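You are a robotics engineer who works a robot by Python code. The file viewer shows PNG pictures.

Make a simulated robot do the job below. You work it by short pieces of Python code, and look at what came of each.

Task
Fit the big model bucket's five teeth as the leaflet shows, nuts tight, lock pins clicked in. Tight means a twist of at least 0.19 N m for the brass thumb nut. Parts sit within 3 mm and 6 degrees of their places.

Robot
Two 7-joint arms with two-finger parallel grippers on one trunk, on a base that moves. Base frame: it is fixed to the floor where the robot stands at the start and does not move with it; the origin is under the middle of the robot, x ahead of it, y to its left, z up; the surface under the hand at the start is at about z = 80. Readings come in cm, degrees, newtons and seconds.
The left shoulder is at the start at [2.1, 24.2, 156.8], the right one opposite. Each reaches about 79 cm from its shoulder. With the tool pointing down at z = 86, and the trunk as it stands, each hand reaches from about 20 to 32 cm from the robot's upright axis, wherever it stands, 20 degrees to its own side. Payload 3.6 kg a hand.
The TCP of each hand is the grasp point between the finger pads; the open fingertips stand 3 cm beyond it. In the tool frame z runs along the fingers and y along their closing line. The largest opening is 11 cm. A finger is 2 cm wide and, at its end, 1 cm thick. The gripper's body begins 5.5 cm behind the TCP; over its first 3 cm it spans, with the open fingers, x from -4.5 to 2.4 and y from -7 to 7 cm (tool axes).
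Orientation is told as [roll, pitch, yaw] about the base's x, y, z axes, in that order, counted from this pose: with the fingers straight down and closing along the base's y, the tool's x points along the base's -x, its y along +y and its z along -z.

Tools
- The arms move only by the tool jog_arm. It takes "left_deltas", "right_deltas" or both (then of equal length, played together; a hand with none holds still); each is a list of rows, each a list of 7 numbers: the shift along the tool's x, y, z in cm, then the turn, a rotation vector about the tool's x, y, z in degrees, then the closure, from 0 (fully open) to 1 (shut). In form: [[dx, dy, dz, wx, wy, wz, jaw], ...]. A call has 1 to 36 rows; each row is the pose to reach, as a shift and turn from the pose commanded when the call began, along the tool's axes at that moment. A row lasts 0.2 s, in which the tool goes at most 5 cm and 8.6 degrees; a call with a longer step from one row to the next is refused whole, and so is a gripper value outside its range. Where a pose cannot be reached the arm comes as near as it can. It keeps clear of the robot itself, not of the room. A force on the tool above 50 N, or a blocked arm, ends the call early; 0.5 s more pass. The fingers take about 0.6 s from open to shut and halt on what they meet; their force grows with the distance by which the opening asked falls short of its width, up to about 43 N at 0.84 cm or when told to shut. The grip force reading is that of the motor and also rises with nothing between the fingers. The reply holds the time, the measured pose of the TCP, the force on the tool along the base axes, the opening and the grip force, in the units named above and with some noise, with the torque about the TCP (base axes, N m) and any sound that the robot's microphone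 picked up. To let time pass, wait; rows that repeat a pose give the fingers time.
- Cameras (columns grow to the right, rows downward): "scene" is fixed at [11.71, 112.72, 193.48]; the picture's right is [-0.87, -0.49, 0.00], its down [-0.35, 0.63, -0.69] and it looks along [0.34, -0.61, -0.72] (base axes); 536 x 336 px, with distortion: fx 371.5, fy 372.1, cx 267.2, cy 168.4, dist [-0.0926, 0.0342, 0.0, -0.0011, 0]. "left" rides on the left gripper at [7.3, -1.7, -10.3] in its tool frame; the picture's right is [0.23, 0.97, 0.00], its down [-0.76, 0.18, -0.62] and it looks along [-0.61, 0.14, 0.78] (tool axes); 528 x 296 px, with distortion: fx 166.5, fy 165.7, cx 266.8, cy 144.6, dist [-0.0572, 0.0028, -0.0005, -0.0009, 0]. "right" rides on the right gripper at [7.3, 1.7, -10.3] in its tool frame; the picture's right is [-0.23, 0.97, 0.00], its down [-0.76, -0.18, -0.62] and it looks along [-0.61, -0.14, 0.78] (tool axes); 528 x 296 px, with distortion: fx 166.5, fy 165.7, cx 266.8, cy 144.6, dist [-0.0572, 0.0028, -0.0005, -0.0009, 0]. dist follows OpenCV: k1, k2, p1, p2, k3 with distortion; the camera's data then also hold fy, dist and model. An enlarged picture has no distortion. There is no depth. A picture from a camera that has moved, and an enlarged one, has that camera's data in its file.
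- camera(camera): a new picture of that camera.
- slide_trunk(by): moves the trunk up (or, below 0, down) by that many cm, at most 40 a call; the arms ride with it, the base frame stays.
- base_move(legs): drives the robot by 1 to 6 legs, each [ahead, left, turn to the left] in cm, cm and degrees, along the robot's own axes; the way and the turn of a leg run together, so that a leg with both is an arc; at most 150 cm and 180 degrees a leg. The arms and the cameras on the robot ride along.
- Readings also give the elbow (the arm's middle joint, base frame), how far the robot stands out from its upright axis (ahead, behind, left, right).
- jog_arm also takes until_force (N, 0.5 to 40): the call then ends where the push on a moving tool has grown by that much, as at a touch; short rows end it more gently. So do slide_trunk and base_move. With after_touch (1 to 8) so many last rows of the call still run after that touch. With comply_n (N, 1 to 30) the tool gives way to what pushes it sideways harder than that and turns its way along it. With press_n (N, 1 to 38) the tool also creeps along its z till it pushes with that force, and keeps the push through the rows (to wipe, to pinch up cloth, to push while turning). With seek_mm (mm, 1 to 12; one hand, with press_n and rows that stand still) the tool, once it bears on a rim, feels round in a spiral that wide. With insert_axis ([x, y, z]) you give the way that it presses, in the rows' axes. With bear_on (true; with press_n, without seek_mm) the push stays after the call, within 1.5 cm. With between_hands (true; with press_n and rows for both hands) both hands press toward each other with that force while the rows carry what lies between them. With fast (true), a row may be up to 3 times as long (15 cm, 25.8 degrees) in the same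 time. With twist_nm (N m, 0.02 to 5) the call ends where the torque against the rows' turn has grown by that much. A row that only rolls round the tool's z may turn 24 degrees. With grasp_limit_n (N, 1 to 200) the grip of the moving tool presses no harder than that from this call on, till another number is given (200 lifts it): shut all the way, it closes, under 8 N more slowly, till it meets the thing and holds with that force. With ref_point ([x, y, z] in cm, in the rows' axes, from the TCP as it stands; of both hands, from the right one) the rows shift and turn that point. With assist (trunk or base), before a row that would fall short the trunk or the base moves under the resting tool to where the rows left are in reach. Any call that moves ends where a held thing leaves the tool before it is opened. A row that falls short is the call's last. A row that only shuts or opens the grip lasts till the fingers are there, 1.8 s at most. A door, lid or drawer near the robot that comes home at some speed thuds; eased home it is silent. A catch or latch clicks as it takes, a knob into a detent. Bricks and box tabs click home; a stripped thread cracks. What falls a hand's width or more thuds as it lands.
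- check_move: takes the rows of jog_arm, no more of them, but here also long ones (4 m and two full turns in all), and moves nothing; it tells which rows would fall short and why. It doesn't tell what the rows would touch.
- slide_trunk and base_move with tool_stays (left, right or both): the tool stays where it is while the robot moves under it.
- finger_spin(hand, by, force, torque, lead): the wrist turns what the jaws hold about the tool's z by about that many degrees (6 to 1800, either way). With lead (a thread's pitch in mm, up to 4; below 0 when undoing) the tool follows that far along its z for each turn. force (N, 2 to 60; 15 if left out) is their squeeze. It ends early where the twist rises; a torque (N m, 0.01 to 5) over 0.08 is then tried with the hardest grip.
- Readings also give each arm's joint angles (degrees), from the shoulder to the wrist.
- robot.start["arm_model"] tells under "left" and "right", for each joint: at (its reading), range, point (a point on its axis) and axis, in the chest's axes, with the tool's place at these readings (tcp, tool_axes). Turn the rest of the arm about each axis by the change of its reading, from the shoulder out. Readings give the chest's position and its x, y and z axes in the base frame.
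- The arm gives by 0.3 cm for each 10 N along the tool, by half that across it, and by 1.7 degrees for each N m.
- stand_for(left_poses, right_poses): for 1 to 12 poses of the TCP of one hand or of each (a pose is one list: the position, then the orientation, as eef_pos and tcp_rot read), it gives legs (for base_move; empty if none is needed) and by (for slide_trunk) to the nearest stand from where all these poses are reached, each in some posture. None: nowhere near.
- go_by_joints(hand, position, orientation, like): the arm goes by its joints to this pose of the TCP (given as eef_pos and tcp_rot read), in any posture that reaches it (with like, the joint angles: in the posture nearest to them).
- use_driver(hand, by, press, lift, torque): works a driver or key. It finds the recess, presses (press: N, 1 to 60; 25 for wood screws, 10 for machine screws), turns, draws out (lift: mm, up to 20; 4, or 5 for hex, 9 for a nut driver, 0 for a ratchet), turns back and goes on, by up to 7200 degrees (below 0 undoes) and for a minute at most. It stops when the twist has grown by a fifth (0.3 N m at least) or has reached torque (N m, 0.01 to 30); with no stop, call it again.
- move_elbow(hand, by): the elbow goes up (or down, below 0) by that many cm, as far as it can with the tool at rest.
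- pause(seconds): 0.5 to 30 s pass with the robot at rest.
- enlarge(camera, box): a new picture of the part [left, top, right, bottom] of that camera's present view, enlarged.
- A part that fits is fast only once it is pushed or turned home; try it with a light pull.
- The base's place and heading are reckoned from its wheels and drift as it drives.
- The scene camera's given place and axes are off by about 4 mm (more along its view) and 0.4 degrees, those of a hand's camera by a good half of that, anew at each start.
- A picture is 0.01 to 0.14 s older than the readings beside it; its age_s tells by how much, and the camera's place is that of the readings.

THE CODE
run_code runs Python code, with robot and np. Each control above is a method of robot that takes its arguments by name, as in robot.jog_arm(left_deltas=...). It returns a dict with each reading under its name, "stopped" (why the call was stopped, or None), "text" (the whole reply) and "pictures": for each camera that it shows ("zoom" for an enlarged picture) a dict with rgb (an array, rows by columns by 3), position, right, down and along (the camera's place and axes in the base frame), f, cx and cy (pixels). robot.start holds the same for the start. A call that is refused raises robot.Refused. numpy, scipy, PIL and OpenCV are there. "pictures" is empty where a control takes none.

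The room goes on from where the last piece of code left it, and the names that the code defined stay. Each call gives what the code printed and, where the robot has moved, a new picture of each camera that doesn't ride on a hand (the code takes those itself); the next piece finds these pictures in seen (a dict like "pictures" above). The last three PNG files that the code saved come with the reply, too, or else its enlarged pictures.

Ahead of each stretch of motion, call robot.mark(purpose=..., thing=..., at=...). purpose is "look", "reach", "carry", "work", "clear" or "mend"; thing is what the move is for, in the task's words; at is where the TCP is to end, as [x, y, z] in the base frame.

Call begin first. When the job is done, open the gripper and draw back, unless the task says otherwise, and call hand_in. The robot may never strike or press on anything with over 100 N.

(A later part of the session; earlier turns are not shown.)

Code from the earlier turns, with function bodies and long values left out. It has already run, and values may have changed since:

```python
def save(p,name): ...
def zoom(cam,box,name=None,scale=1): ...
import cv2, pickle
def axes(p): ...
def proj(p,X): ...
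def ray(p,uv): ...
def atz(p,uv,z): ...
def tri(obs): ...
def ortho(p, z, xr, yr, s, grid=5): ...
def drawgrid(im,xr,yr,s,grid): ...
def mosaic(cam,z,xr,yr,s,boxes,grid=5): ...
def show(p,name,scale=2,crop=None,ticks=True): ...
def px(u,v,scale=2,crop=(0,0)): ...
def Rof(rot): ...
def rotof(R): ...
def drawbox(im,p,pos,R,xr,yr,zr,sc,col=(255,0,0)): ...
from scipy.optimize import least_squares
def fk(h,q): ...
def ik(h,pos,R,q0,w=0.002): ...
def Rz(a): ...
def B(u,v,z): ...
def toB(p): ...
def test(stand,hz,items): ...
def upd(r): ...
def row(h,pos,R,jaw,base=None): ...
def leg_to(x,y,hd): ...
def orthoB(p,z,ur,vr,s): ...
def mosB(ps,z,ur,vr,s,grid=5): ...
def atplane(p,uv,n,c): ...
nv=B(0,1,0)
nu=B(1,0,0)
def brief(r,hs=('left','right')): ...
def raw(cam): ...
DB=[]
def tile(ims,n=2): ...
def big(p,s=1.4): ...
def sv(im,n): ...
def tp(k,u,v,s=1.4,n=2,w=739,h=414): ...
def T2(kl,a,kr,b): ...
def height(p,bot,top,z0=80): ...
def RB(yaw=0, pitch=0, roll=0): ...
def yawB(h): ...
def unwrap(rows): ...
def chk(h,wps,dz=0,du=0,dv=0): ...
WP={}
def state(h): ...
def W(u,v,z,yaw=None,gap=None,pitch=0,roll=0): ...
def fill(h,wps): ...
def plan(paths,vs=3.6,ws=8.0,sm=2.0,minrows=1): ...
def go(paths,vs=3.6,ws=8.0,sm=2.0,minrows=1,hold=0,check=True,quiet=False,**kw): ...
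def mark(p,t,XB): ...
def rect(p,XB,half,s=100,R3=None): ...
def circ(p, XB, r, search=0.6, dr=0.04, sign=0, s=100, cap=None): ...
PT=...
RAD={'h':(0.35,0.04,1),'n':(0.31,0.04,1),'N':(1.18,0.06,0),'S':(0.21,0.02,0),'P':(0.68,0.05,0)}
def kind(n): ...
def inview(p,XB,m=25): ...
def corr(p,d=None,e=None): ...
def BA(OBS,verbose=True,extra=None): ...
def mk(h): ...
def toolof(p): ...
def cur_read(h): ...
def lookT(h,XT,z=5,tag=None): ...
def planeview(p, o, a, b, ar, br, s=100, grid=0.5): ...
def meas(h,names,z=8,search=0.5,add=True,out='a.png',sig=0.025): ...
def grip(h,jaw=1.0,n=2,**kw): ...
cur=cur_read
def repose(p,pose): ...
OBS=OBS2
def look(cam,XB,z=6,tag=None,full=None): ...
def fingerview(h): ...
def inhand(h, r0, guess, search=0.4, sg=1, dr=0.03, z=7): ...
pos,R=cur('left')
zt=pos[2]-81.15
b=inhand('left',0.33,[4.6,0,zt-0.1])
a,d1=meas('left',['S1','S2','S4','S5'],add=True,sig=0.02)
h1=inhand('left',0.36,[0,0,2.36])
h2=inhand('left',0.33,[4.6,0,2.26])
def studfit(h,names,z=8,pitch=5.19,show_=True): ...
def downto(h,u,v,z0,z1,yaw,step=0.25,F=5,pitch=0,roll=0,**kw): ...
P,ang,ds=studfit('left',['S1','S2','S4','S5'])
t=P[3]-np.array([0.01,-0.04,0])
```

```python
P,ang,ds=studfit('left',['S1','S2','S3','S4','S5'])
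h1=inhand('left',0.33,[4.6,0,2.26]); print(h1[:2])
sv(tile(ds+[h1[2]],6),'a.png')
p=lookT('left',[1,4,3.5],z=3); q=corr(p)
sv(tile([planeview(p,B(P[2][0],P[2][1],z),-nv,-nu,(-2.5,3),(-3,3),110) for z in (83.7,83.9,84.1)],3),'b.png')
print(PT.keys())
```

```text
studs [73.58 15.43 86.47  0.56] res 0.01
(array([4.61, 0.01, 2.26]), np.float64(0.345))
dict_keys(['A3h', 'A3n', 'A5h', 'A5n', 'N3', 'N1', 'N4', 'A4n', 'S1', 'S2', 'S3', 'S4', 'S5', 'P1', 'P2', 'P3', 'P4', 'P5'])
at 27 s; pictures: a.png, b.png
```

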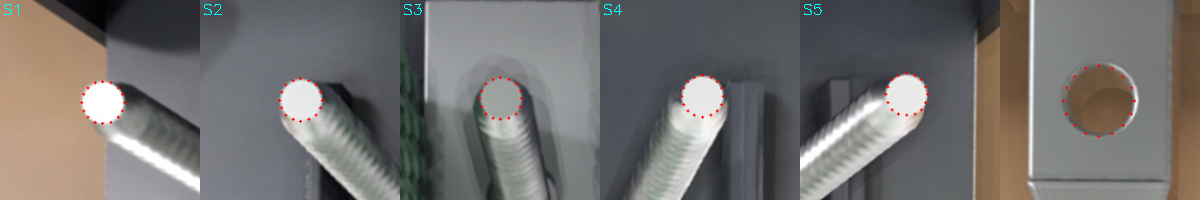

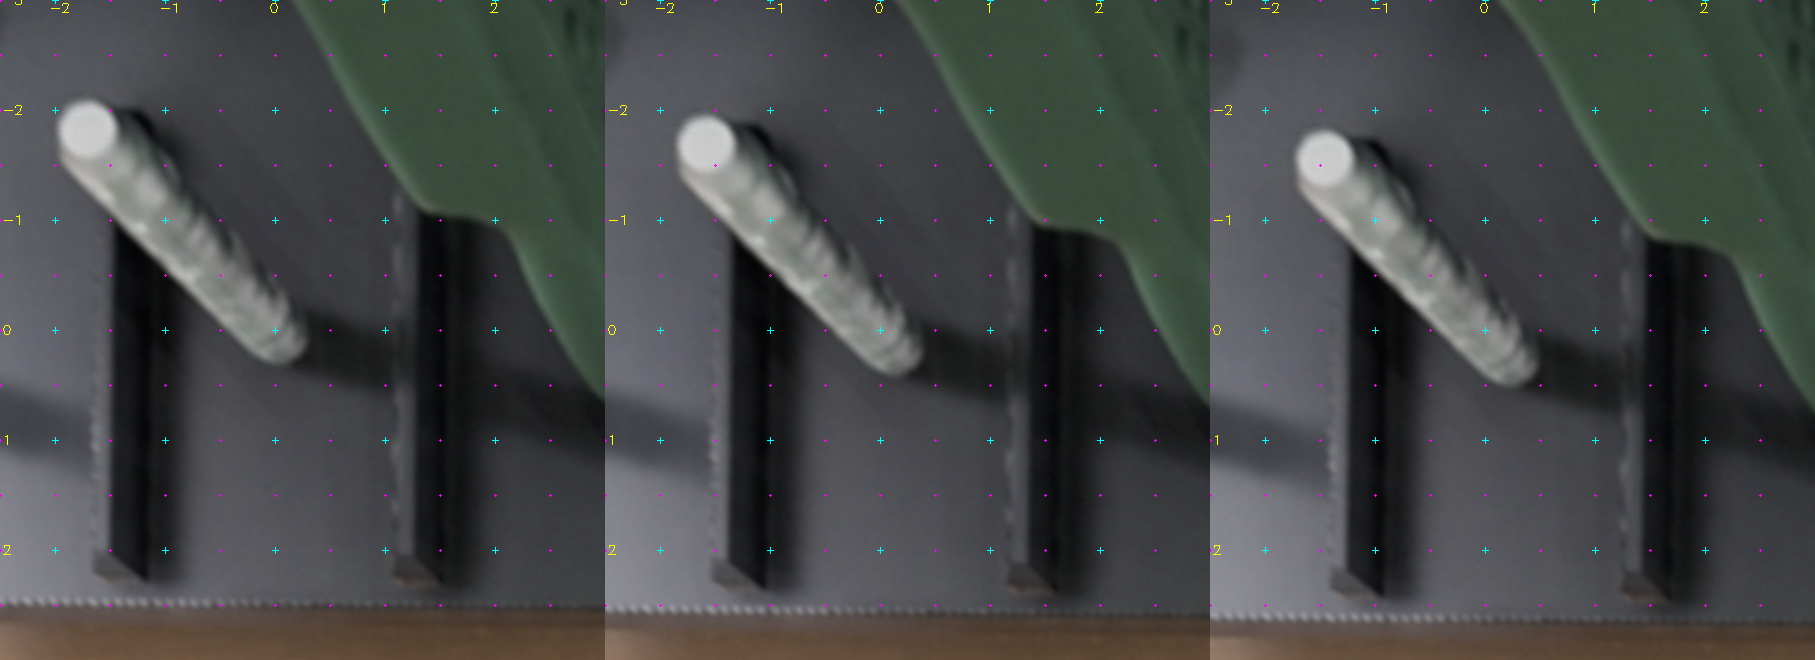

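```python
def adp(h,n,zf=81.15):
    PT[n+'h'][2]=zf; PT[n+'n'][2]=zf+0.1
    a,d=meas(h,[n+'h',n+'n'],add=False,search=0.7); X=a[n+'h']; dd=a[n+'n']-X
    ang=np.degrees(np.arctan2(dd[1],dd[0])); print('axis',ang.round(2),'len',np.linalg.norm(dd[:2]).round(3)); PT[n+'h']=X.tolist(); PT[n+'n']=a[n+'n'].tolist(); return X,ang,d
X5,a5,d=adp('right','A5'); sv(tile(d),'a.png')
mark('clear','tooth adapter on the middle stud',(73.6,15.5,91))
r=grip('left',1-3.2/11,1)
mark('reach','next tooth adapters',(49.1,63.3,83.5))
r=go({'left':[W(73.58,15.45,91.5,0,3.2),W(70,20,94,8,3.6),W(57,36,94,35,4.2),W(49.1,63.3,91,62.4,4.2)],'right':[W(X5[0],X5[1],88,a5+180,4.0),W(X5[0],X5[1],83.5,None,3.6)]})
PT['A2h']=[49.11,63.31,81.15]; PT['A2n']=[49.11-4.6*0.463,63.31-4.6*0.886,81.25]
X2,a2,d2=adp('left','A2'); X5,a5,d=adp('right','A5'); sv(tile(d2+d,4),'a.png'); sv(tile([big(raw('left')),big(raw('right'))]),'b.png')
```

```text
right A5h [ 53.12 -28.53  81.15] diff [ 0.05 -0.13  0.  ] r 0.358
right A5n [ 55.96 -32.15  81.25] diff [ 0.01 -0.06  0.  ] r 0.315
axis -51.89 len 4.599
t 28.1 stopped None | chest [ 26.28  17.13 123.51] left joints allow a turn about the tool's z of: [260.0, -80.0]
  left B [73.65 15.44 87.05] rot [0.3, 0.1, -11.5] F(B) [ 0.25  0.25 -0.2 ] T(B) [-0.01 -0.01  0.01] open 3.18 grip 0.1 
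     q [60.5, -3.7, -61.3, 58.8, 82.1, -115.0, 89.4] elbow [ 53.97  36.82 106.38]
19 rows t 32.3 stopped None | chest [ 26.26  17.17 123.54] left joints allow a turn about the tool's z of: [280.0, -60.0] right joints allow a turn about the tool's z of: [240.0, -160.0]
  left B [49.12 63.33 90.85] rot [-0.3, 0.0, 51.0] F(B) [-0.   -0.51  0.1 ] T(B) [ 0.   -0.01  0.01] open 4.19 grip 0.0 
     q [23.1, 102.9, -55.6, 124.4, 93.9, -60.1, 108.9] elbow [ 28.41  72.12 128.07]
  right B [ 53.03 -28.48  83.43] rot [0.3, 0.2, 116.9] F(B) [-0.57  0.29 -0.5 ] T(B) [ 0.01 -0.02  0.01] open 3.68 grip 0.1 
     q [-2.6, 21.7, 26.2, 111.2, 147.6, 143.9, -20.6] elbow [ 26.61 -19.91  94.67]
left A2h [49.56 63.09 81.15] diff [ 0.45 -0.22  0.  ] r 0.372
left A2n [47.44 59.   81.25] diff [ 0.46 -0.23  0.  ] r 0.338
axis -117.39 len 4.607
right A5h [ 53.21 -28.53  81.15] diff [ 0.09 -0.    0.  ] r 0.38
right A5n [ 56.03 -32.14  81.25] diff [0.07 0.01 0.  ] r 0.322
axis -51.97 len 4.575
at 32 s; pictures: scene, a.png, b.png
```

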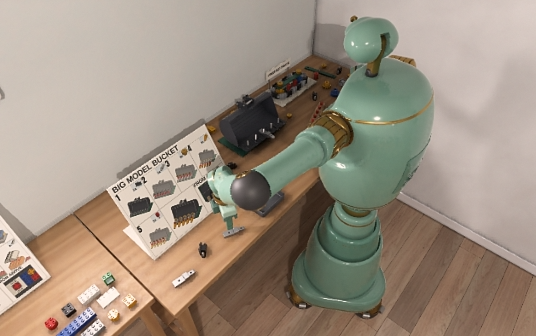

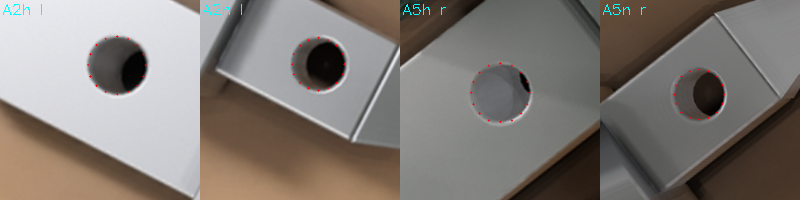

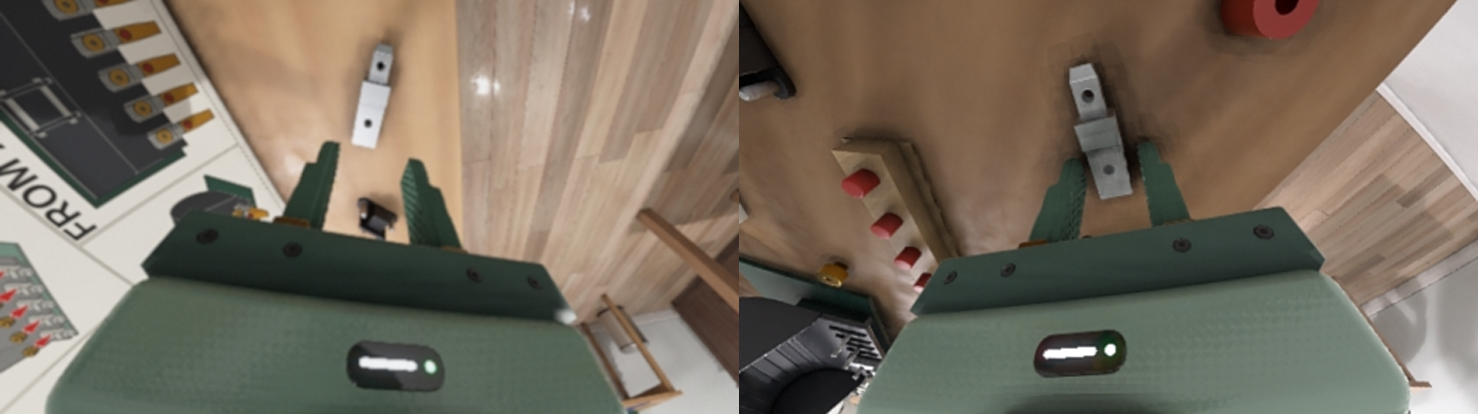

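```python
def adpin(h):
    zt=cur(h)[0][2]-81.15 if cur(h)[0][2]<84.5 else ZT[h]
    ZT[h]=zt
    a=inhand(h,0.365,[0,0,zt],0.5); b=inhand(h,0.33,[4.6,0,zt-0.1],0.5); d=b[0]-a[0]; ang=np.degrees(np.arctan2(d[1],d[0]))
    print('in hand',a[0],'ang',ang.round(2),'len',np.linalg.norm(d[:2]).round(3)); return a[0],ang,[a[2],b[2]]
ZT={}
mark('reach','tooth adapter',(53.1,-28.5,83.45))
r=grip('right',1.0,1)
hR,aR,d=adpin('right')
def overstud(S,hole,ang,lip=0.62):
    yaw=-lip+ang; off=toB(RB(yaw)@np.array([hole[0],hole[1],0])); return S[0]-off[0],S[1]-off[1],yaw
u,v,yw=overstud(PT['S5'],hR,aR)
mark('carry','tooth adapter onto the right-most stud',(u,v,87.1))
r=go({'right':[W(53.3,-28.3,88,122),W(68,0,91.6,22),W(u,v,90.7,yw)],'left':[W(X2[0],X2[1],87,a2+180,4.0),W(X2[0],X2[1],83.5,None,3.6)]},hold=1)
P,ang,ds=studfit('right',['S1','S2','S3','S4']); hR,aR,d=adpin('right'); sv(tile(ds+d,6),'a.png'); sv(tile([big(raw('left')),big(raw('right'))]),'b.png')
```

```text
t 32.8 stopped None | chest [ 26.26  17.17 123.54] right joints allow a turn about the tool's z of: [240.0, -160.0]
  right B [ 53.05 -28.48  83.41] rot [0.3, 0.2, 116.9] F(B) [-0.96  0.22  0.  ] T(B) [ 0.01 -0.01 -0.02] open 2.07 grip 42.7 
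     q [-2.5, 21.6, 26.1, 111.2, 147.6, 143.8, -20.5] elbow [ 26.32 -19.89  94.88]
in hand [0.15 0.03 2.26] ang -0.25 len 4.591
20 rows t 37.1 stopped None | chest [ 26.29  17.16 123.47] left joints allow a turn about the tool's z of: [280.0, -60.0] right joints allow a turn about the tool's z of: [50.0, -340.0]
  right B [73.95  5.15 90.84] rot [-0.2, 0.2, -12.5] F(B) [-0.33  0.65 -1.  ] T(B) [-0.01 -0.03  0.02] open 2.07 grip 43.2 
     q [43.0, 0.3, -23.4, 82.4, 127.8, 156.9, 139.4] elbow [ 49.01  -6.06 100.03]
  left B [49.47 63.06 83.48] rot [0.1, 0.1, 51.4] F(B) [-0.29  0.96 -0.5 ] T(B) [0.02 0.01 0.  ] open 3.63 grip 0.0 
     q [19.4, 91.3, -58.0, 115.8, 83.9, -58.3, 111.1] elbow [ 29.88  72.41 121.88]
studs [73.74 15.58 86.19  0.77] res 0.011000000000000001
in hand [0.18 0.03 2.26] ang -0.3 len 4.555
at 37 s; pictures: scene, a.png, b.png
```

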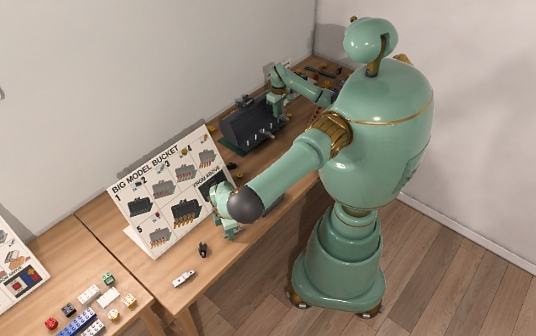

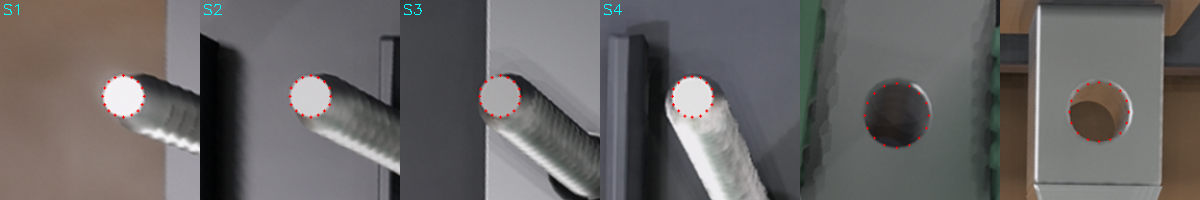

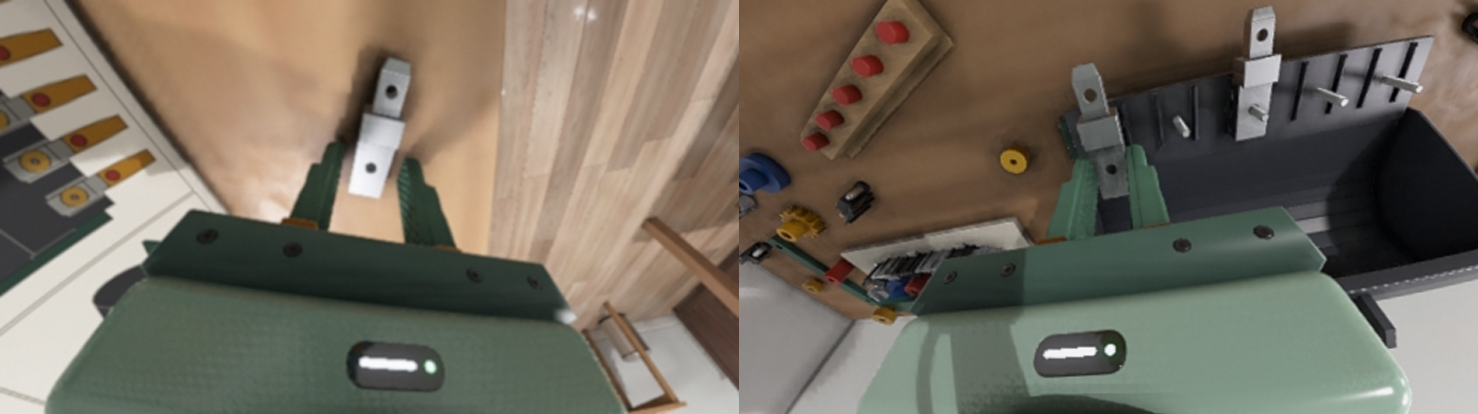

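```python
def addobs(ts,cams=('left','right'),skip=()):
    have={(o['n'],o['p']['cam'],o['p']['t']) for o in OBS}; ds=[]
    for p in DB[::-1]:
        n=p.get('tag')
        if p['t'] in ts and n in PT and p['cam'] in cams and (n,p['cam'],p['t']) not in have and n not in skip:
            r,dr,sg=RAD[kind(n)]; uv,Xm,rr,d=circ(corr(p),PT[n],r,0.5,dr,sg); have.add((n,p['cam'],p['t'])); OBS.append(dict(n=n,p=p,uv=uv,sig=0.02))
            cv2.putText(d,f"{n} {p['cam'][0]}{p['t']}",(2,14),0,0.5,(0,255,255),1); ds.append(d)
    return ds
RAD['S']=(0.205,0.01,0); RAD['h']=(0.365,0.02,1)
ds=addobs([26.7,32.3,37.1]); sv(tile(ds,7),'a.png')
def extra(X,d):
    r=[]
    S=np.array([X['S%d'%k] for k in range(1,6)]); r+=list((np.diff(S,2,axis=0)/0.005).ravel()); r.append((S[0,2]-S[4,2])/0.02)
    r+=[(X['P%d'%k][2]-X['P1'][2])/0.02 for k in range(2,6)]
    for a in ('A2','A5'): r+=[(X[a+'h'][2]-X['A3h'][2])/0.1,(X[a+'n'][2]-X[a+'h'][2]-X['A3n'][2]+X['A3h'][2])/0.02]
    for a in ('A2','A3','A5'): r.append((np.linalg.norm((X[a+'h']-X[a+'n'])[:2])-4.6)/0.02)
    return np.array(r)
s=BA(OBS,True,extra); print('cost',s.cost); views=sorted({(o['p']['cam'],o['p']['t']) for o in OBS})
for v_,e in zip(views,s.x[12:12+6*len(views)].reshape(-1,6)): print(v_,e)
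```

```text
dL [ 0.08  0.07  0.16 -0.24 -0.01  0.01] [0.02 0.1  0.13 0.07 0.05 0.05]
dR [ 0.02 -0.08 -0.21 -0.35  0.05 -0.06] [0.05 0.11 0.13 0.1  0.06 0.05]
rms 0.024 worst [('P5', 'r', 12.0, np.float64(0.09)), ('P4', 'r', 12.0, np.float64(0.07)), ('P5', 'r', 1, np.float64(0.06)), ('S1', 'r', 37.1, np.float64(0.06)), ('P1', 'r', 1, np.float64(0.06))]
A2h [49.53 63.11 81.09] [0.04 0.05 0.19]
A2n [47.41 59.02 81.11] [0.04 0.04 0.2 ]
A3h [55.78 18.57 81.07] [0.02 0.03 0.17]
A3n [58.39 22.35 81.09] [0.02 0.02 0.18]
A4n [57.18  3.74 81.38] [0.03 0.14 0.26]
A5h [ 53.16 -28.48  81.07] [0.03 0.03 0.17]
A5n [ 56.01 -32.1   81.09] [0.03 0.03 0.17]
N1 [65.59 39.94 81.93] [0.1  0.11 0.32]
N3 [74.54 -4.75 81.82] [0.02 0.03 0.16]
N4 [ 58.16 -37.79  81.75] [0.05 0.19 0.3 ]
P1 [62.78 -7.78 83.18] [0.04 0.05 0.16]
P2 [ 63.9  -11.27  83.18] [0.04 0.05 0.17]
P3 [ 65.02 -14.79  83.18] [0.05 0.05 0.17]
P4 [ 66.14 -18.33  83.18] [0.05 0.05 0.17]
P5 [ 67.27 -21.83  83.18] [0.05 0.05 0.17]
S1 [73.72 25.83 86.46] [0.03 0.02 0.16]
S2 [73.66 20.65 86.46] [0.02 0.02 0.16]
S3 [73.59 15.46 86.47] [0.02 0.02 0.16]
S4 [73.53 10.27 86.47] [0.02 0.02 0.16]
S5 [73.47  5.08 86.47] [0.02 0.03 0.16]
cost 47.315774026871665
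('left', 1) [ 0.01  0.02  0.   -0.03 -0.   -0.03]
('left', 2) [-0.02  0.   -0.01  0.01 -0.05 -0.07]
('left', 12.0) [ 0.   -0.01  0.01  0.01  0.    0.01]
('left', 16.4) [ 0.    0.02 -0.03 -0.01  0.02  0.04]
('left', 18.4) [-0.02 -0.   -0.    0.   -0.01 -0.  ]
('left', 23.5) [ 0.07 -0.09  0.03  0.04  0.06  0.02]
('left', 26.7) [-0.01  0.03  0.01 -0.03 -0.01  0.03]
('left', 32.3) [-0. -0.  0.  0.  0.  0.]
('right', 1) [ 0.01 -0.01  0.03 -0.03  0.03 -0.01]
('right', 2) [-0.01  0.    0.01 -0.01 -0.04 -0.03]
('right', 12.0) [ 0.01  0.01 -0.01 -0.03 -0.04  0.01]
('right', 16.4) [-0.03 -0.04  0.    0.08 -0.02  0.02]
('right', 26.7) [-0.01 -0.    0.   -0.   -0.01 -0.01]
('right', 32.3) [ 0.05  0.01  0.   -0.01  0.04  0.01]
('right', 37.1) [-0.02  0.01 -0.05  0.01  0.06 -0.  ]
at 37 s; pictures: a.png
```

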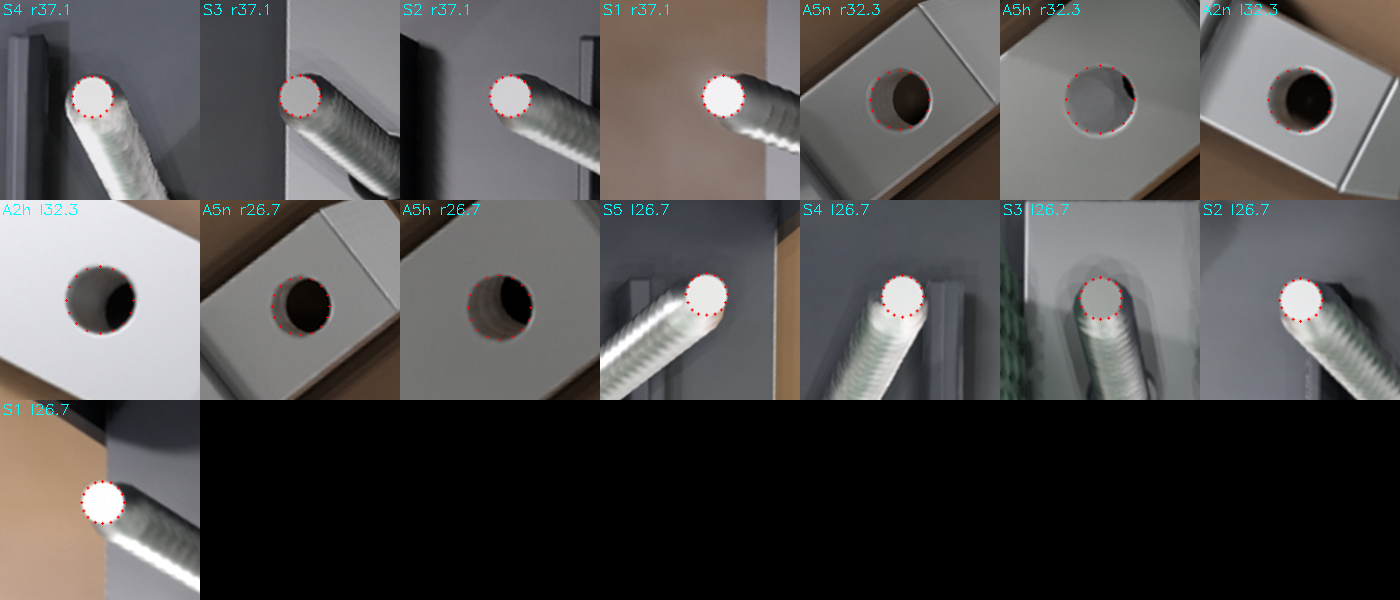

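```python
ZF=81.08
def adpin(h):
    zt=cur(h)[0][2]-ZF if cur(h)[0][2]<84.5 else ZT[h]
    ZT[h]=zt
    a=inhand(h,0.365,[0,0,zt],0.5,dr=0.015); b=inhand(h,0.335,[4.6,0,zt],0.5,dr=0.015); d=b[0]-a[0]; ang=np.degrees(np.arctan2(d[1],d[0]))
    print('in hand',a[0],'ang',ang.round(2),'len',np.linalg.norm(d[:2]).round(3)); return a[0],ang,[a[2],b[2]]
ZT['right']=2.33
P,ang,ds=studfit('right',['S1','S2','S3','S4']); hR,aR,d=adpin('right'); print(P[5]); 
print(meas('right',['S4'],add=False)[0])
u,v,yw=overstud(P[5],hR,aR,ang); print(u,v,yw)
```

```text
studs [73.69 15.55 86.26  0.74] res 0.009000000000000001
in hand [ 0.13 -0.02  2.33] ang -0.56 len 4.579
[73.56  5.18 86.26]
right S4 [73.53 10.31 86.47] diff [-0.    0.04  0.  ] r 0.197
{'S4': array([73.53, 10.31, 86.47])}
73.69375691983745 5.189800379219269 -1.2977047555872194
at 37 s; pictures: 384_zoom.png, 386_zoom.png, 388_zoom.png
```

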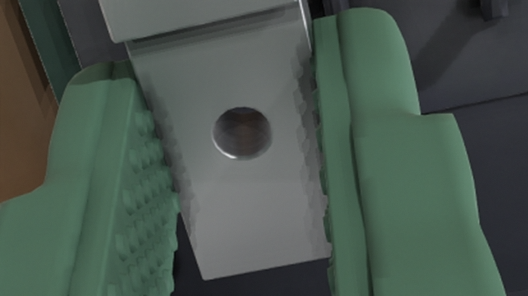

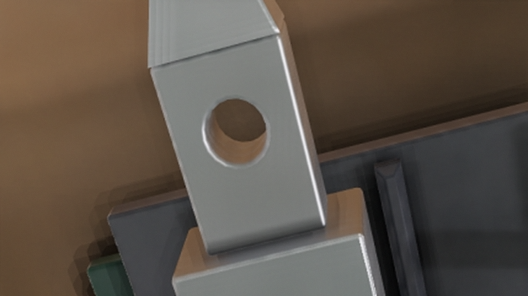

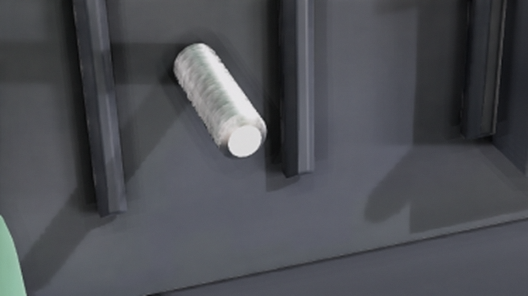

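```python
r=downto('right',73.63,5.16,90.35,86.9,-1.05)
sv(big(lookT('right',[1.5,0,3],z=2.5),2),'b.png')
P,ang,ds=studfit('right',['S1','S2','S3','S4','S5']); print(P[5])
```

```text
t 40.5 stopped None | chest [ 26.28  17.18 123.47] right joints allow a turn about the tool's z of: [40.0, -340.0]
  right B [73.53  5.1  87.09] rot [0.2, -0.2, -12.5] F(B) [0.25 0.25 2.3 ] T(B) [ 0.01  0.09 -0.02] open 2.07 grip 43.2 
     q [37.9, -4.9, -16.4, 79.7, 127.6, 144.6, 142.2] elbow [47.11 -3.47 98.32]
studs [73.42 15.52 86.38  0.58] res 0.004
[73.32  5.14 86.38]
at 41 s; pictures: scene, b.png
```

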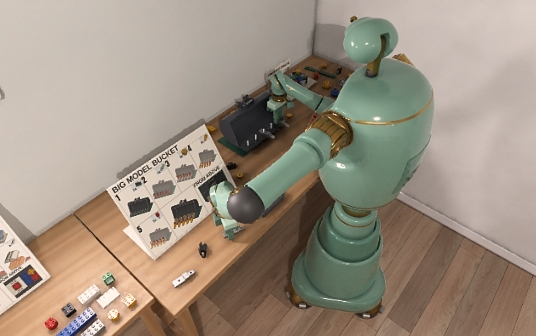

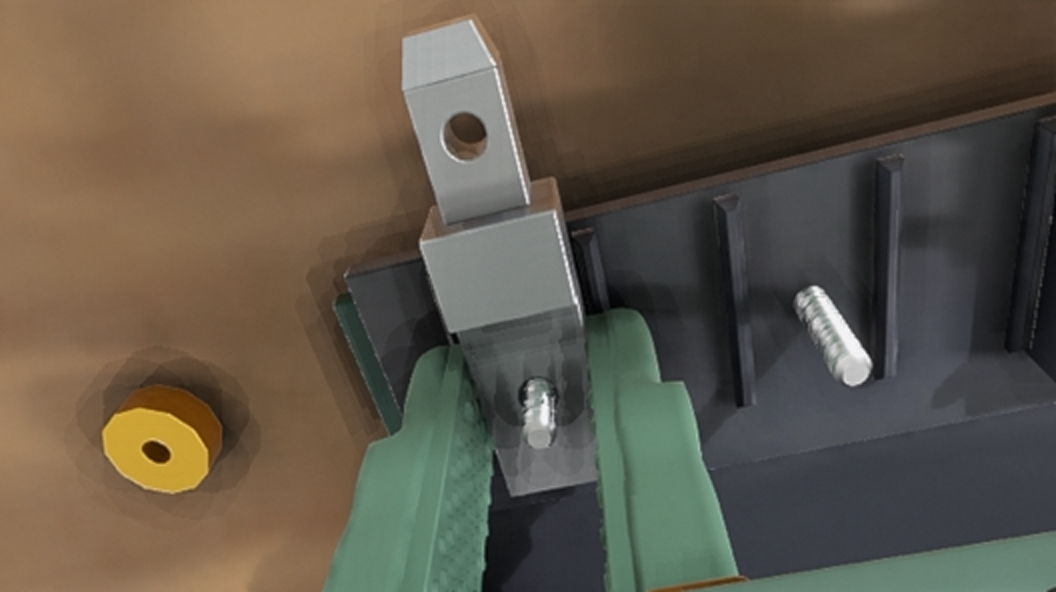

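```python
def grips(d,n=1,**kw):
    r=upd(robot.jog_arm(**{h+'_deltas':[[0,0,0,0,0,0,j]]*n for h,j in d.items()},**kw))
    for h,j in d.items(): WP[h][6]=j
    brief(r,list(d)); return r
G=lambda g:1-g/11
mark('reach','tooth adapter',(49.5,63.1,83.5))
r=grips({'left':1.0,'right':G(3.2)})
hL,aL,d=adpin('left'); u,v,yw=overstud(PT['S2'],hL,aL)
mark('carry','tooth adapter onto the second stud',(u,v,87.1))
r=go({'left':[W(49.6,62.8,88.5,58),W(57,38,92,28),W(70,23,91.6,4),W(u,v,90.7,yw)],'right':[W(73.5,5.1,91.5,2,3.2),W(68,3.5,93,35,3.8),W(52.64,3.0,91,189.3,4.2)]},hold=1)
P,ang,ds=studfit('left',['S1','S3','S4','S5']); hL,aL,d=adpin('left'); print(P[2])
PT['A4h']=[52.64,3.0,ZF]
def adp(h,n):
    PT[n+'h'][2]=ZF; PT[n+'n'][2]=ZF
    a,d=meas(h,[n+'h',n+'n'],add=False,search=0.8); X=a[n+'h']; dd=a[n+'n']-X
    ang=np.degrees(np.arctan2(dd[1],dd[0])); print('axis',ang.round(2),'len',np.linalg.norm(dd[:2]).round(3)); PT[n+'h']=X.tolist(); PT[n+'n']=a[n+'n'].tolist(); return X,ang,d
X4,a4,d4=adp('right','A4')
sv(tile(ds+d+d4,8),'a.png'); sv(tile([big(raw('left')),big(raw('right'))]),'b.png')
```

```text
t 41.1 stopped None | chest [ 26.28  17.18 123.46] left joints allow a turn about the tool's z of: [280.0, -60.0] right joints allow a turn about the tool's z of: [40.0, -340.0]
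  left B [49.52 63.1  83.45] rot [0.1, 0.2, 51.4] F(B) [0.02 0.41 1.4 ] T(B) [-0.01  0.03 -0.02] open 2.05 grip 43.1 
     q [19.4, 91.2, -58.0, 115.6, 84.0, -58.3, 110.9] elbow [ 29.88  72.41 121.88]
  right B [73.4   4.96 86.85] rot [0.2, -0.1, -12.5] F(B) [1.14 0.43 0.3 ] T(B) [0. 0. 0.] open 3.18 grip 0.2 
     q [37.7, -4.9, -16.3, 79.7, 127.6, 144.3, 142.3] elbow [46.81 -3.58 98.33]
in hand [-0.04 -0.01  2.37] ang 0.36 len 4.609
28 rows t 47.2 stopped None | chest [ 26.28  17.14 123.55] left joints allow a turn about the tool's z of: [260.0, -70.0] right joints allow a turn about the tool's z of: [180.0, -170.0]
  left B [73.42 20.6  90.76] rot [0.2, -0.1, -11.4] F(B) [ 0.45 -0.73 -0.7 ] T(B) [0.01 0.02 0.01] open 2.05 grip 43.1 
     q [61.0, 6.6, -59.9, 73.5, 92.3, -124.6, 96.9] elbow [ 54.47  42.51 106.29]
  right B [52.7   2.89 91.03] rot [-0.3, 0.2, 178.1] F(B) [-0.27 -0.67  0.1 ] T(B) [0.02 0.02 0.01] open 4.18 grip 0.0 
     q [34.5, 33.8, -54.3, 132.7, 164.9, 150.5, 1.5] elbow [ 42.81 -22.52  99.99]
studs [73.51 15.42 86.47  0.77] res 0.008
in hand [-0.01 -0.01  2.37] ang 0.37 len 4.61
[73.58 20.61 86.47]
right A4h [52.64  3.14 81.08] diff [0.   0.14 0.  ] r 0.355
right A4n [57.18  3.76 81.08] diff [0.   0.02 0.  ] r 0.322
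axis 7.78 len 4.584
at 47 s; pictures: scene, a.png, b.png
```

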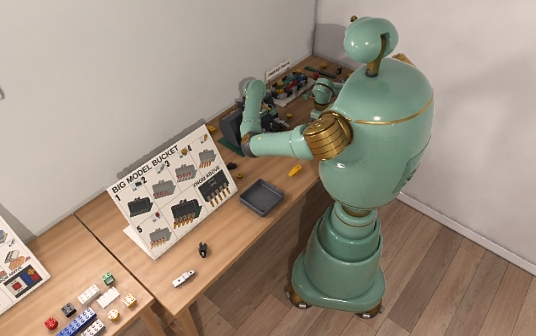

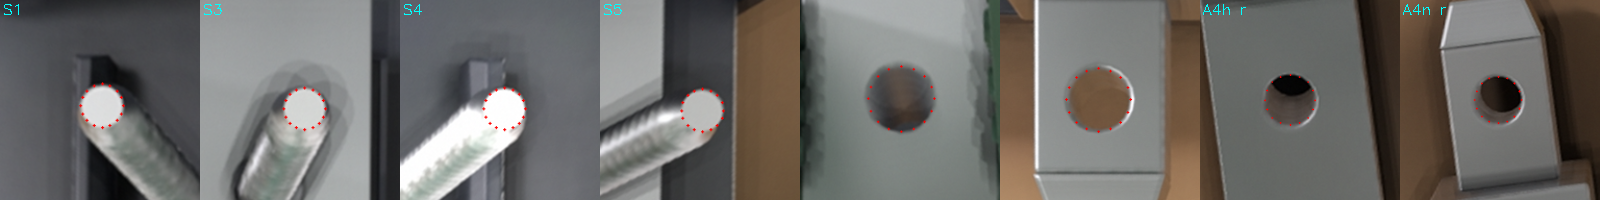

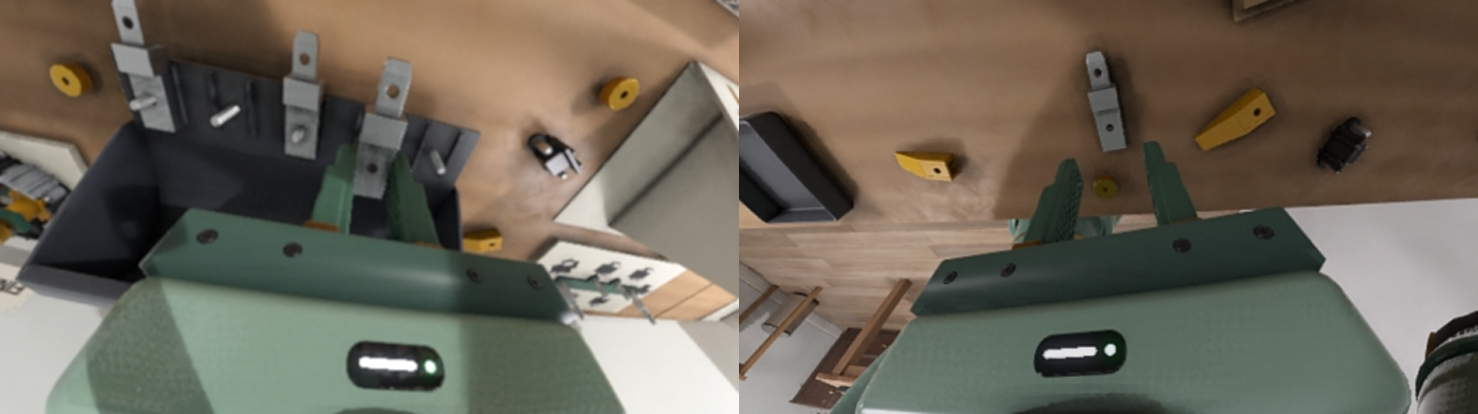

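```python
PT['N2']=[46.3,3.7,81.8]; a,d=meas('right',['N2'],add=False,search=1.0); PT['N2']=a['N2'].tolist()
pT1=look('right',(49.5,22,81),z=4,tag='T1'); pT2=look('right',(52,-8,81),z=3.5,tag='T2')
sv(tile([big(pT1),big(pT2),d[0]],3),'a.png')
u,v,yw=overstud(P[2],hL,aL,0.66); print(u,v,yw)
r=downto('left',u,v,90.35,86.9,yw)
sv(big(lookT('left',[1.5,0,3],z=2.5),2),'b.png')
P,ang,ds=studfit('left',['S1','S2','S3','S4']); print(P[2])
```

```text
right N2 [46.36  4.02 81.8 ] diff [0.06 0.32 0.  ] r 1.21
73.57305419370655 20.62755850394094 -0.2873709129300256
t 51.0 stopped stopped in row 15 (left hand): the force on the tool changed by as much as was asked; the commanded pose now lies on the row's line, as far along as the tool got | chest [ 26.26  17.15 123.55] left joints allow a turn about the tool's z of: [260.0, -80.0] stopped in row 15 (left hand): the force on the tool changed by as much as was asked; the commanded pose now lies on the row's line, as far along as the tool got
  left B [73.74 20.54 86.93] rot [-0.2, 0.3, -11.4] F(B) [-0.67  0.27  1.4 ] T(B) [ 0.03  0.04 -0.03] open 2.05 grip 43.2 
     q [58.5, 5.2, -60.0, 68.0, 85.6, -117.5, 89.6] elbow [ 53.66  41.4  105.38]
studs [73.55 15.34 86.33  0.7 ] res 0.004
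[73.62 20.53 86.33]
at 51 s; pictures: scene, b.png
```

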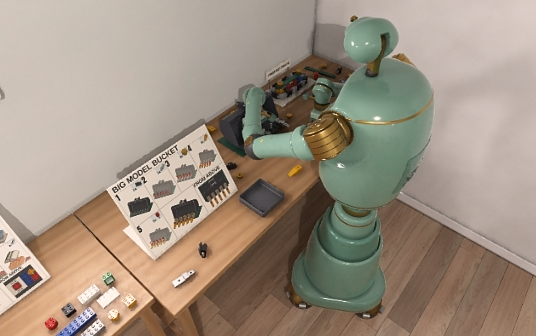

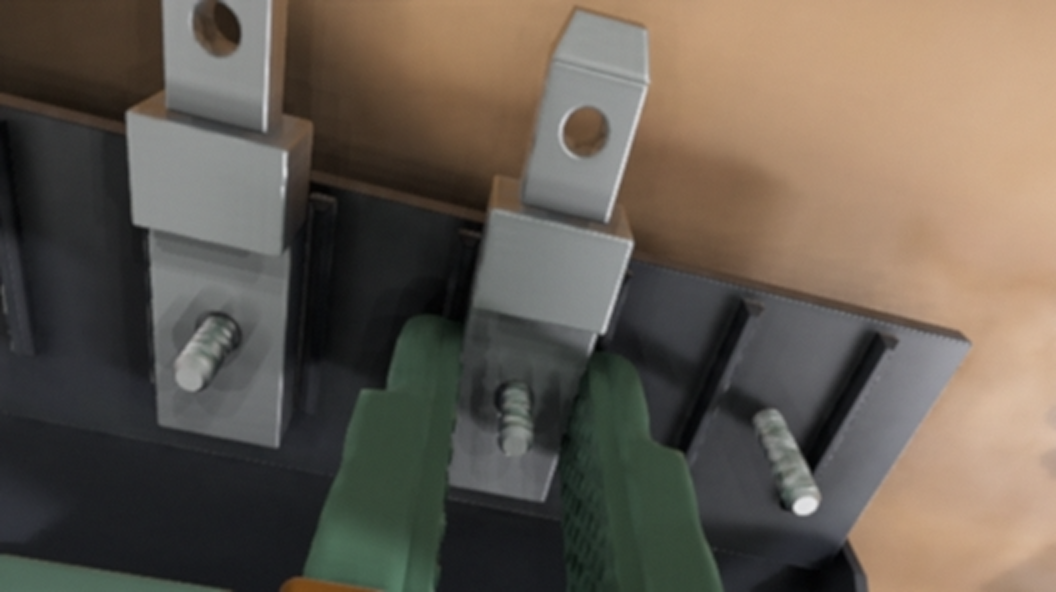

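```python
mark('clear','tooth adapter on the second stud',(73.6,20.6,91))
r=grip('left',G(3.2),1)
mark('reach','next tooth adapters',(48.9,87.6,83.5))
r=go({'left':[W(73.6,20.6,91.5,0,3.2),W(70,25,94,5,3.6),W(55,42,94,28,4.2),W(48.9,87.6,91,78,4.2)],'right':[W(X4[0],X4[1],87,a4+180,4.0),W(X4[0],X4[1],83.5,None,3.6)]})
PT['A1h']=[48.9,87.6,ZF]; PT['A1n']=[48.9-4.6*0.208,87.6-4.6*0.978,ZF]
X1,a1,d2=adp('left','A1'); X4,a4,d=adp('right','A4'); sv(tile(d2+d,4),'a.png'); sv(tile([big(raw('left')),big(raw('right'))]),'b.png')
```

```text
t 51.5 stopped None | chest [ 26.28  17.15 123.55] left joints allow a turn about the tool's z of: [260.0, -80.0]
  left B [73.79 20.62 86.96] rot [-0.2, 0.4, -11.5] F(B) [ 0.53  0.41 -0.3 ] T(B) [0.01 0.   0.01] open 3.19 grip 0.1 
     q [58.4, 5.3, -60.0, 68.2, 85.6, -117.5, 89.6] elbow [ 53.61  41.59 105.23]
25 rows t 57.0 stopped None | chest [ 26.27  17.18 123.54] left joints allow a turn about the tool's z of: [240.0, -110.0] right joints allow a turn about the tool's z of: [140.0, -170.0]
  left B [49.02 87.68 91.09] rot [-0.2, -0.1, 66.6] F(B) [-0.65 -0.84 -0.6 ] T(B) [ 0.05 -0.02 -0.01] open 4.19 grip 0.0 
     q [26.6, 96.7, -59.2, 70.2, 130.2, -66.3, 64.8] elbow [ 29.39  72.4  124.62]
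  right B [52.68  3.24 83.42] rot [0.1, 0.0, 176.6] F(B) [-0.57 -0.22  0.5 ] T(B) [-0.02 -0.   -0.02] open 3.71 grip 0.1 
     q [16.6, 26.0, -44.9, 123.2, 152.1, 141.9, -8.2] elbow [ 35.49 -19.    95.2 ]
left A1h [48.8  87.53 81.08] diff [-0.1  -0.06  0.  ] r 0.37
left A1n [47.89 83.   81.08] diff [-0.05 -0.1   0.  ] r 0.33
axis -101.25 len 4.623
right A4h [52.77  3.16 81.08] diff [0.13 0.02 0.  ] r 0.355
right A4n [57.28  3.77 81.08] diff [0.1  0.01 0.  ] r 0.322
axis 7.78 len 4.549
at 57 s; pictures: scene, a.png, b.png
```

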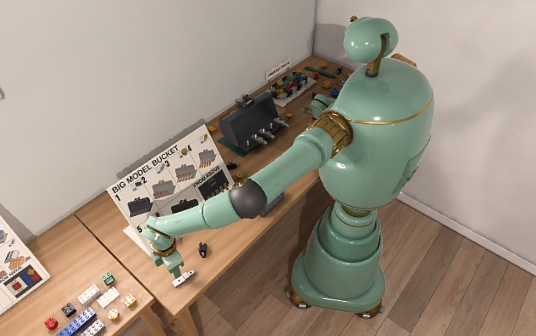

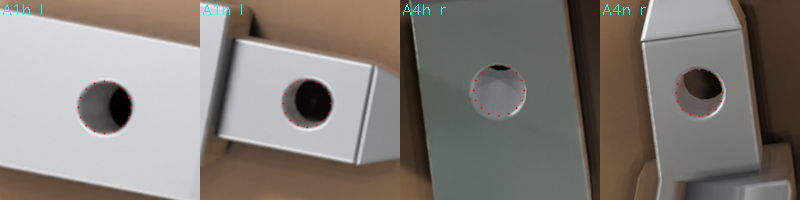

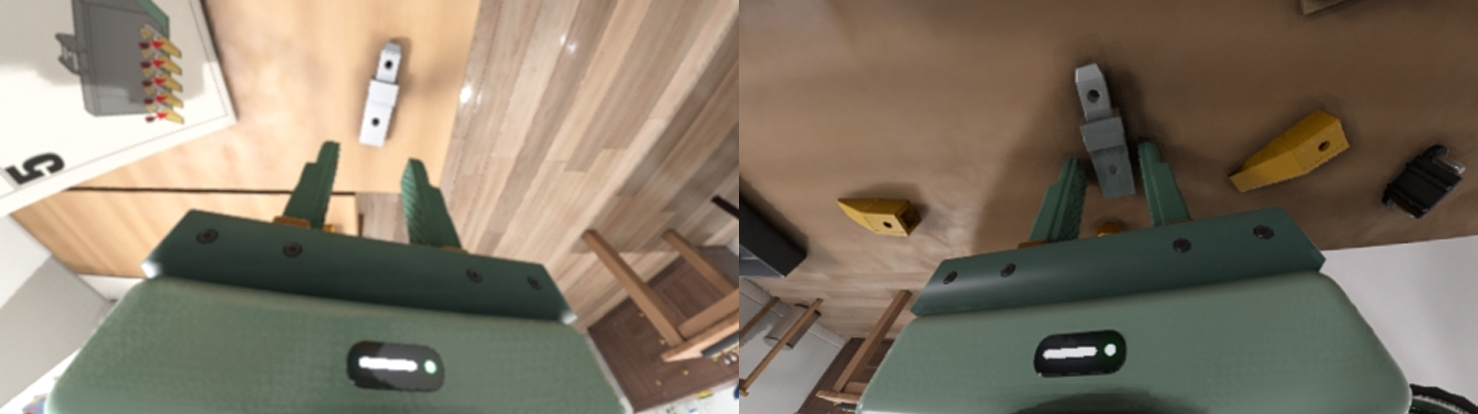

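```python
pT1b=look('right',(49.5,22,81),z=5,tag='T1'); pT2b=look('right',(52,-8,81),z=3,tag='T2'); sv(tile([big(pT1),big(pT2),big(pT1b),big(pT2b)]),'c.png')
mark('reach','tooth adapter',(52.7,3.2,83.45))
r=grip('right',1.0,1)
hR,aR,d=adpin('right'); u,v,yw=overstud(PT['S4'],hR,aR)
mark('carry','tooth adapter onto the fourth stud',(u,v,87.1))
r=go({'right':[W(52.8,3.2,87,180),W(58,4,91.5,120),W(u,v,91.0,8),W(u,v,90.7,yw)],'left':[W(X1[0],X1[1],87,a1+180,4.0),W(X1[0],X1[1],83.5,None,3.6)]},hold=1)
P,ang,ds=studfit('right',['S1','S2','S3','S5']); hR,aR,d=adpin('right'); print(P[4]); sv(tile(ds+d,6),'a.png'); sv(tile([big(raw('left')),big(raw('right'))]),'b.png')
```

```text
t 57.6 stopped None | chest [ 26.26  17.19 123.54] right joints allow a turn about the tool's z of: [140.0, -170.0]
  right B [52.65  3.23 83.47] rot [0.1, 0.0, 176.7] F(B) [ 0.69 -0.37 -0.3 ] T(B) [ 0.01 -0.02  0.06] open 2.08 grip 43.3 
     q [16.7, 26.0, -45.0, 123.3, 152.1, 142.0, -8.2] elbow [ 35.65 -19.18  95.57]
in hand [ 0.09 -0.    2.39] ang 0.03 len 4.544
27 rows t 63.5 stopped None | chest [ 26.16  17.07 123.51] left joints allow a turn about the tool's z of: [230.0, -110.0] right joints allow a turn about the tool's z of: [40.0, -340.0]
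  right B [73.71 10.11 90.76] rot [-0.1, -0.1, -12.0] F(B) [-0.02  0.61 -0.1 ] T(B) [-0.01 -0.03 -0.02] open 2.08 grip 43.5 
     q [41.6, -12.1, -17.1, 77.7, 115.8, 153.2, 137.2] elbow [ 48.01   0.27 100.46]
  left B [48.79 87.47 83.45] rot [0.0, 0.1, 67.5] F(B) [-0.53  0.61  0.4 ] T(B) [0.01 0.   0.04] open 3.67 grip 0.0 
     q [24.5, 86.0, -60.6, 60.3, 126.8, -61.0, 61.0] elbow [ 31.04  72.27 119.53]
studs [73.45 15.45 86.41  0.62] res 0.005
in hand [ 0.08 -0.01  2.39] ang -0.12 len 4.55
[73.39 10.26 86.41]
at 64 s; pictures: scene, c.png, a.png, b.png
```

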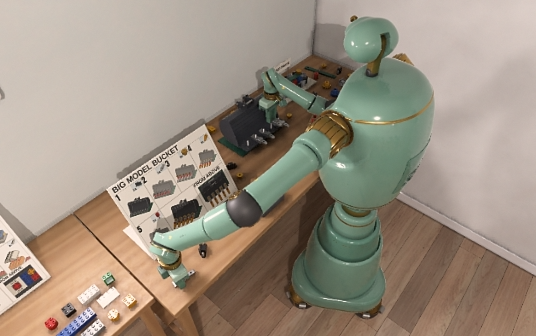

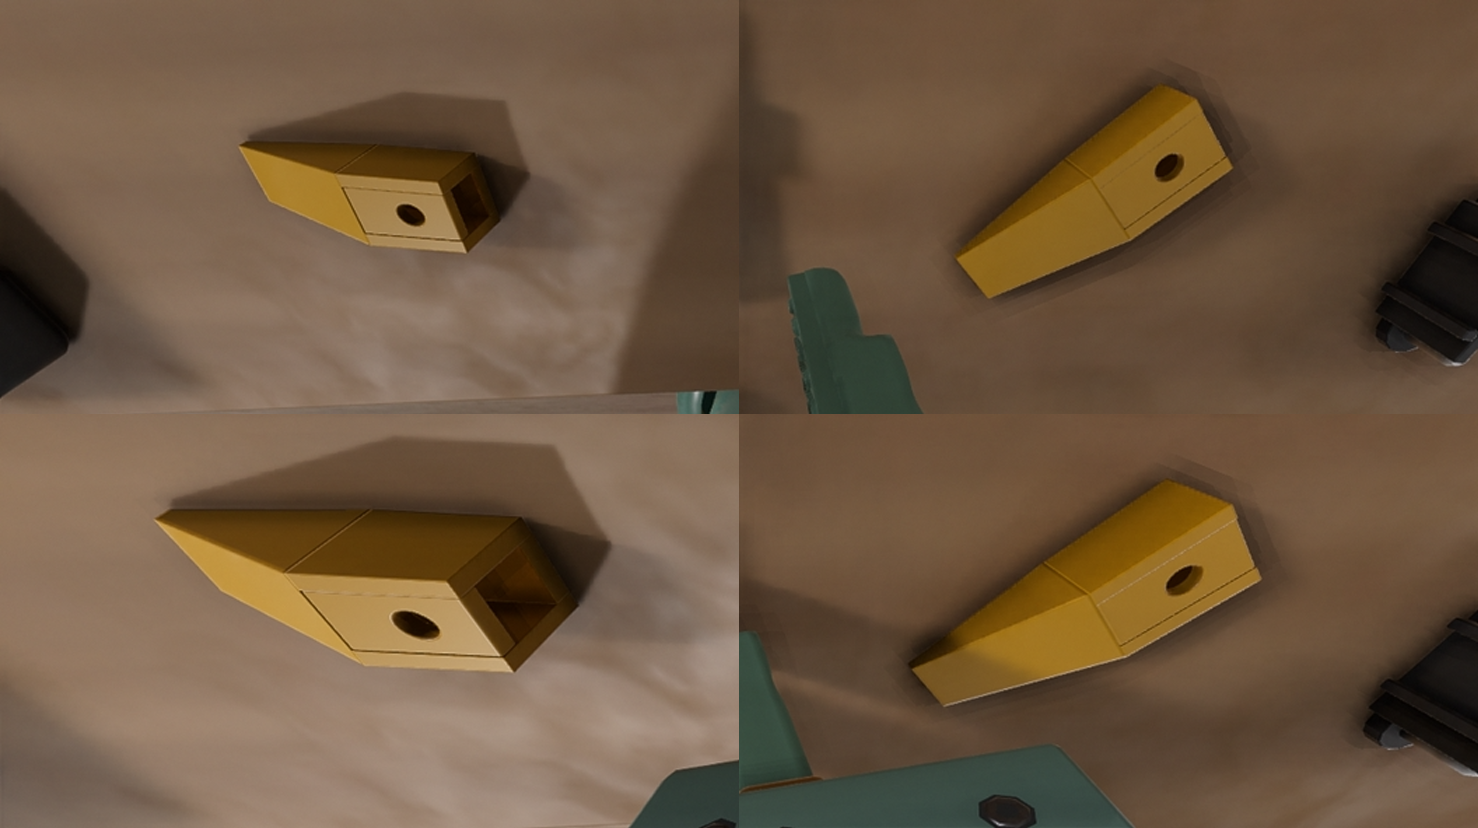

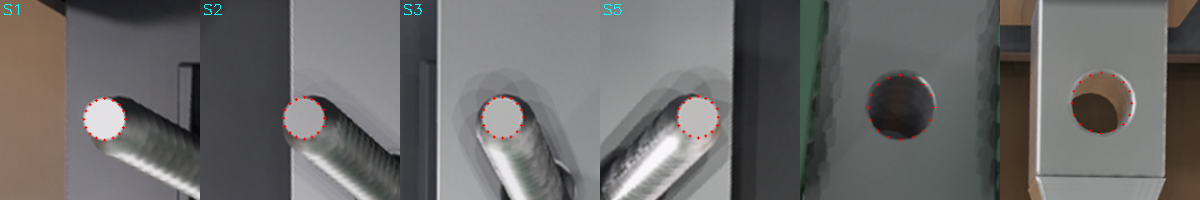

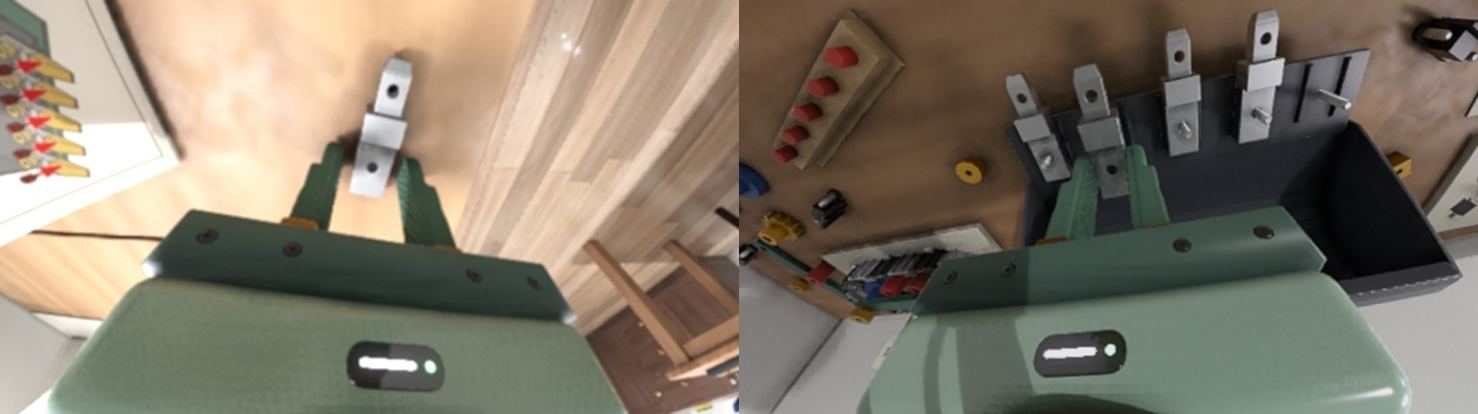

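```python
p=[p for p in DB if p['t']==40.5 and p.get('tag')=='S5'][0]; q=corr(p); pos,R=p['pose']
uv,X,rr,d=circ(q,[73.32,5.14,86.38],0.205,0.3,0.01); print(X,R.T@(B(*X)-pos))
ims=[planeview(p,pos+R[:,2]*zt,R[:,1],-R[:,0],(-1.5,1.5),(-1,2.5),150) for zt in (2.33,2.49)]
p=lookT('right',[-0.5,0,2.4],z=7); pos,R=cur('right')
ims+=[planeview(p,pos+R[:,2]*zt,R[:,1],-R[:,0],(-1.5,1.5),(-1,2.5),150) for zt in (2.39,)]
p=[p for p in DB if p['t']==51.0 and p.get('tag')=='S2'][0]; pos,R=p['pose']; q=corr(p)
uv,X,rr,d=circ(q,[73.62,20.53,86.33],0.205,0.3,0.01); print(X,R.T@(B(*X)-pos))
ims+=[planeview(p,pos+R[:,2]*2.37,R[:,1],-R[:,0],(-1.5,1.5),(-1,2.5),150)]
sv(tile(ims,4),'a.png')
```

```text
[73.31  5.14 86.38] [0.22 0.04 0.71]
[73.62 20.53 86.33] [ 0.12 -0.01  0.6 ]
at 64 s; pictures: a.png
```

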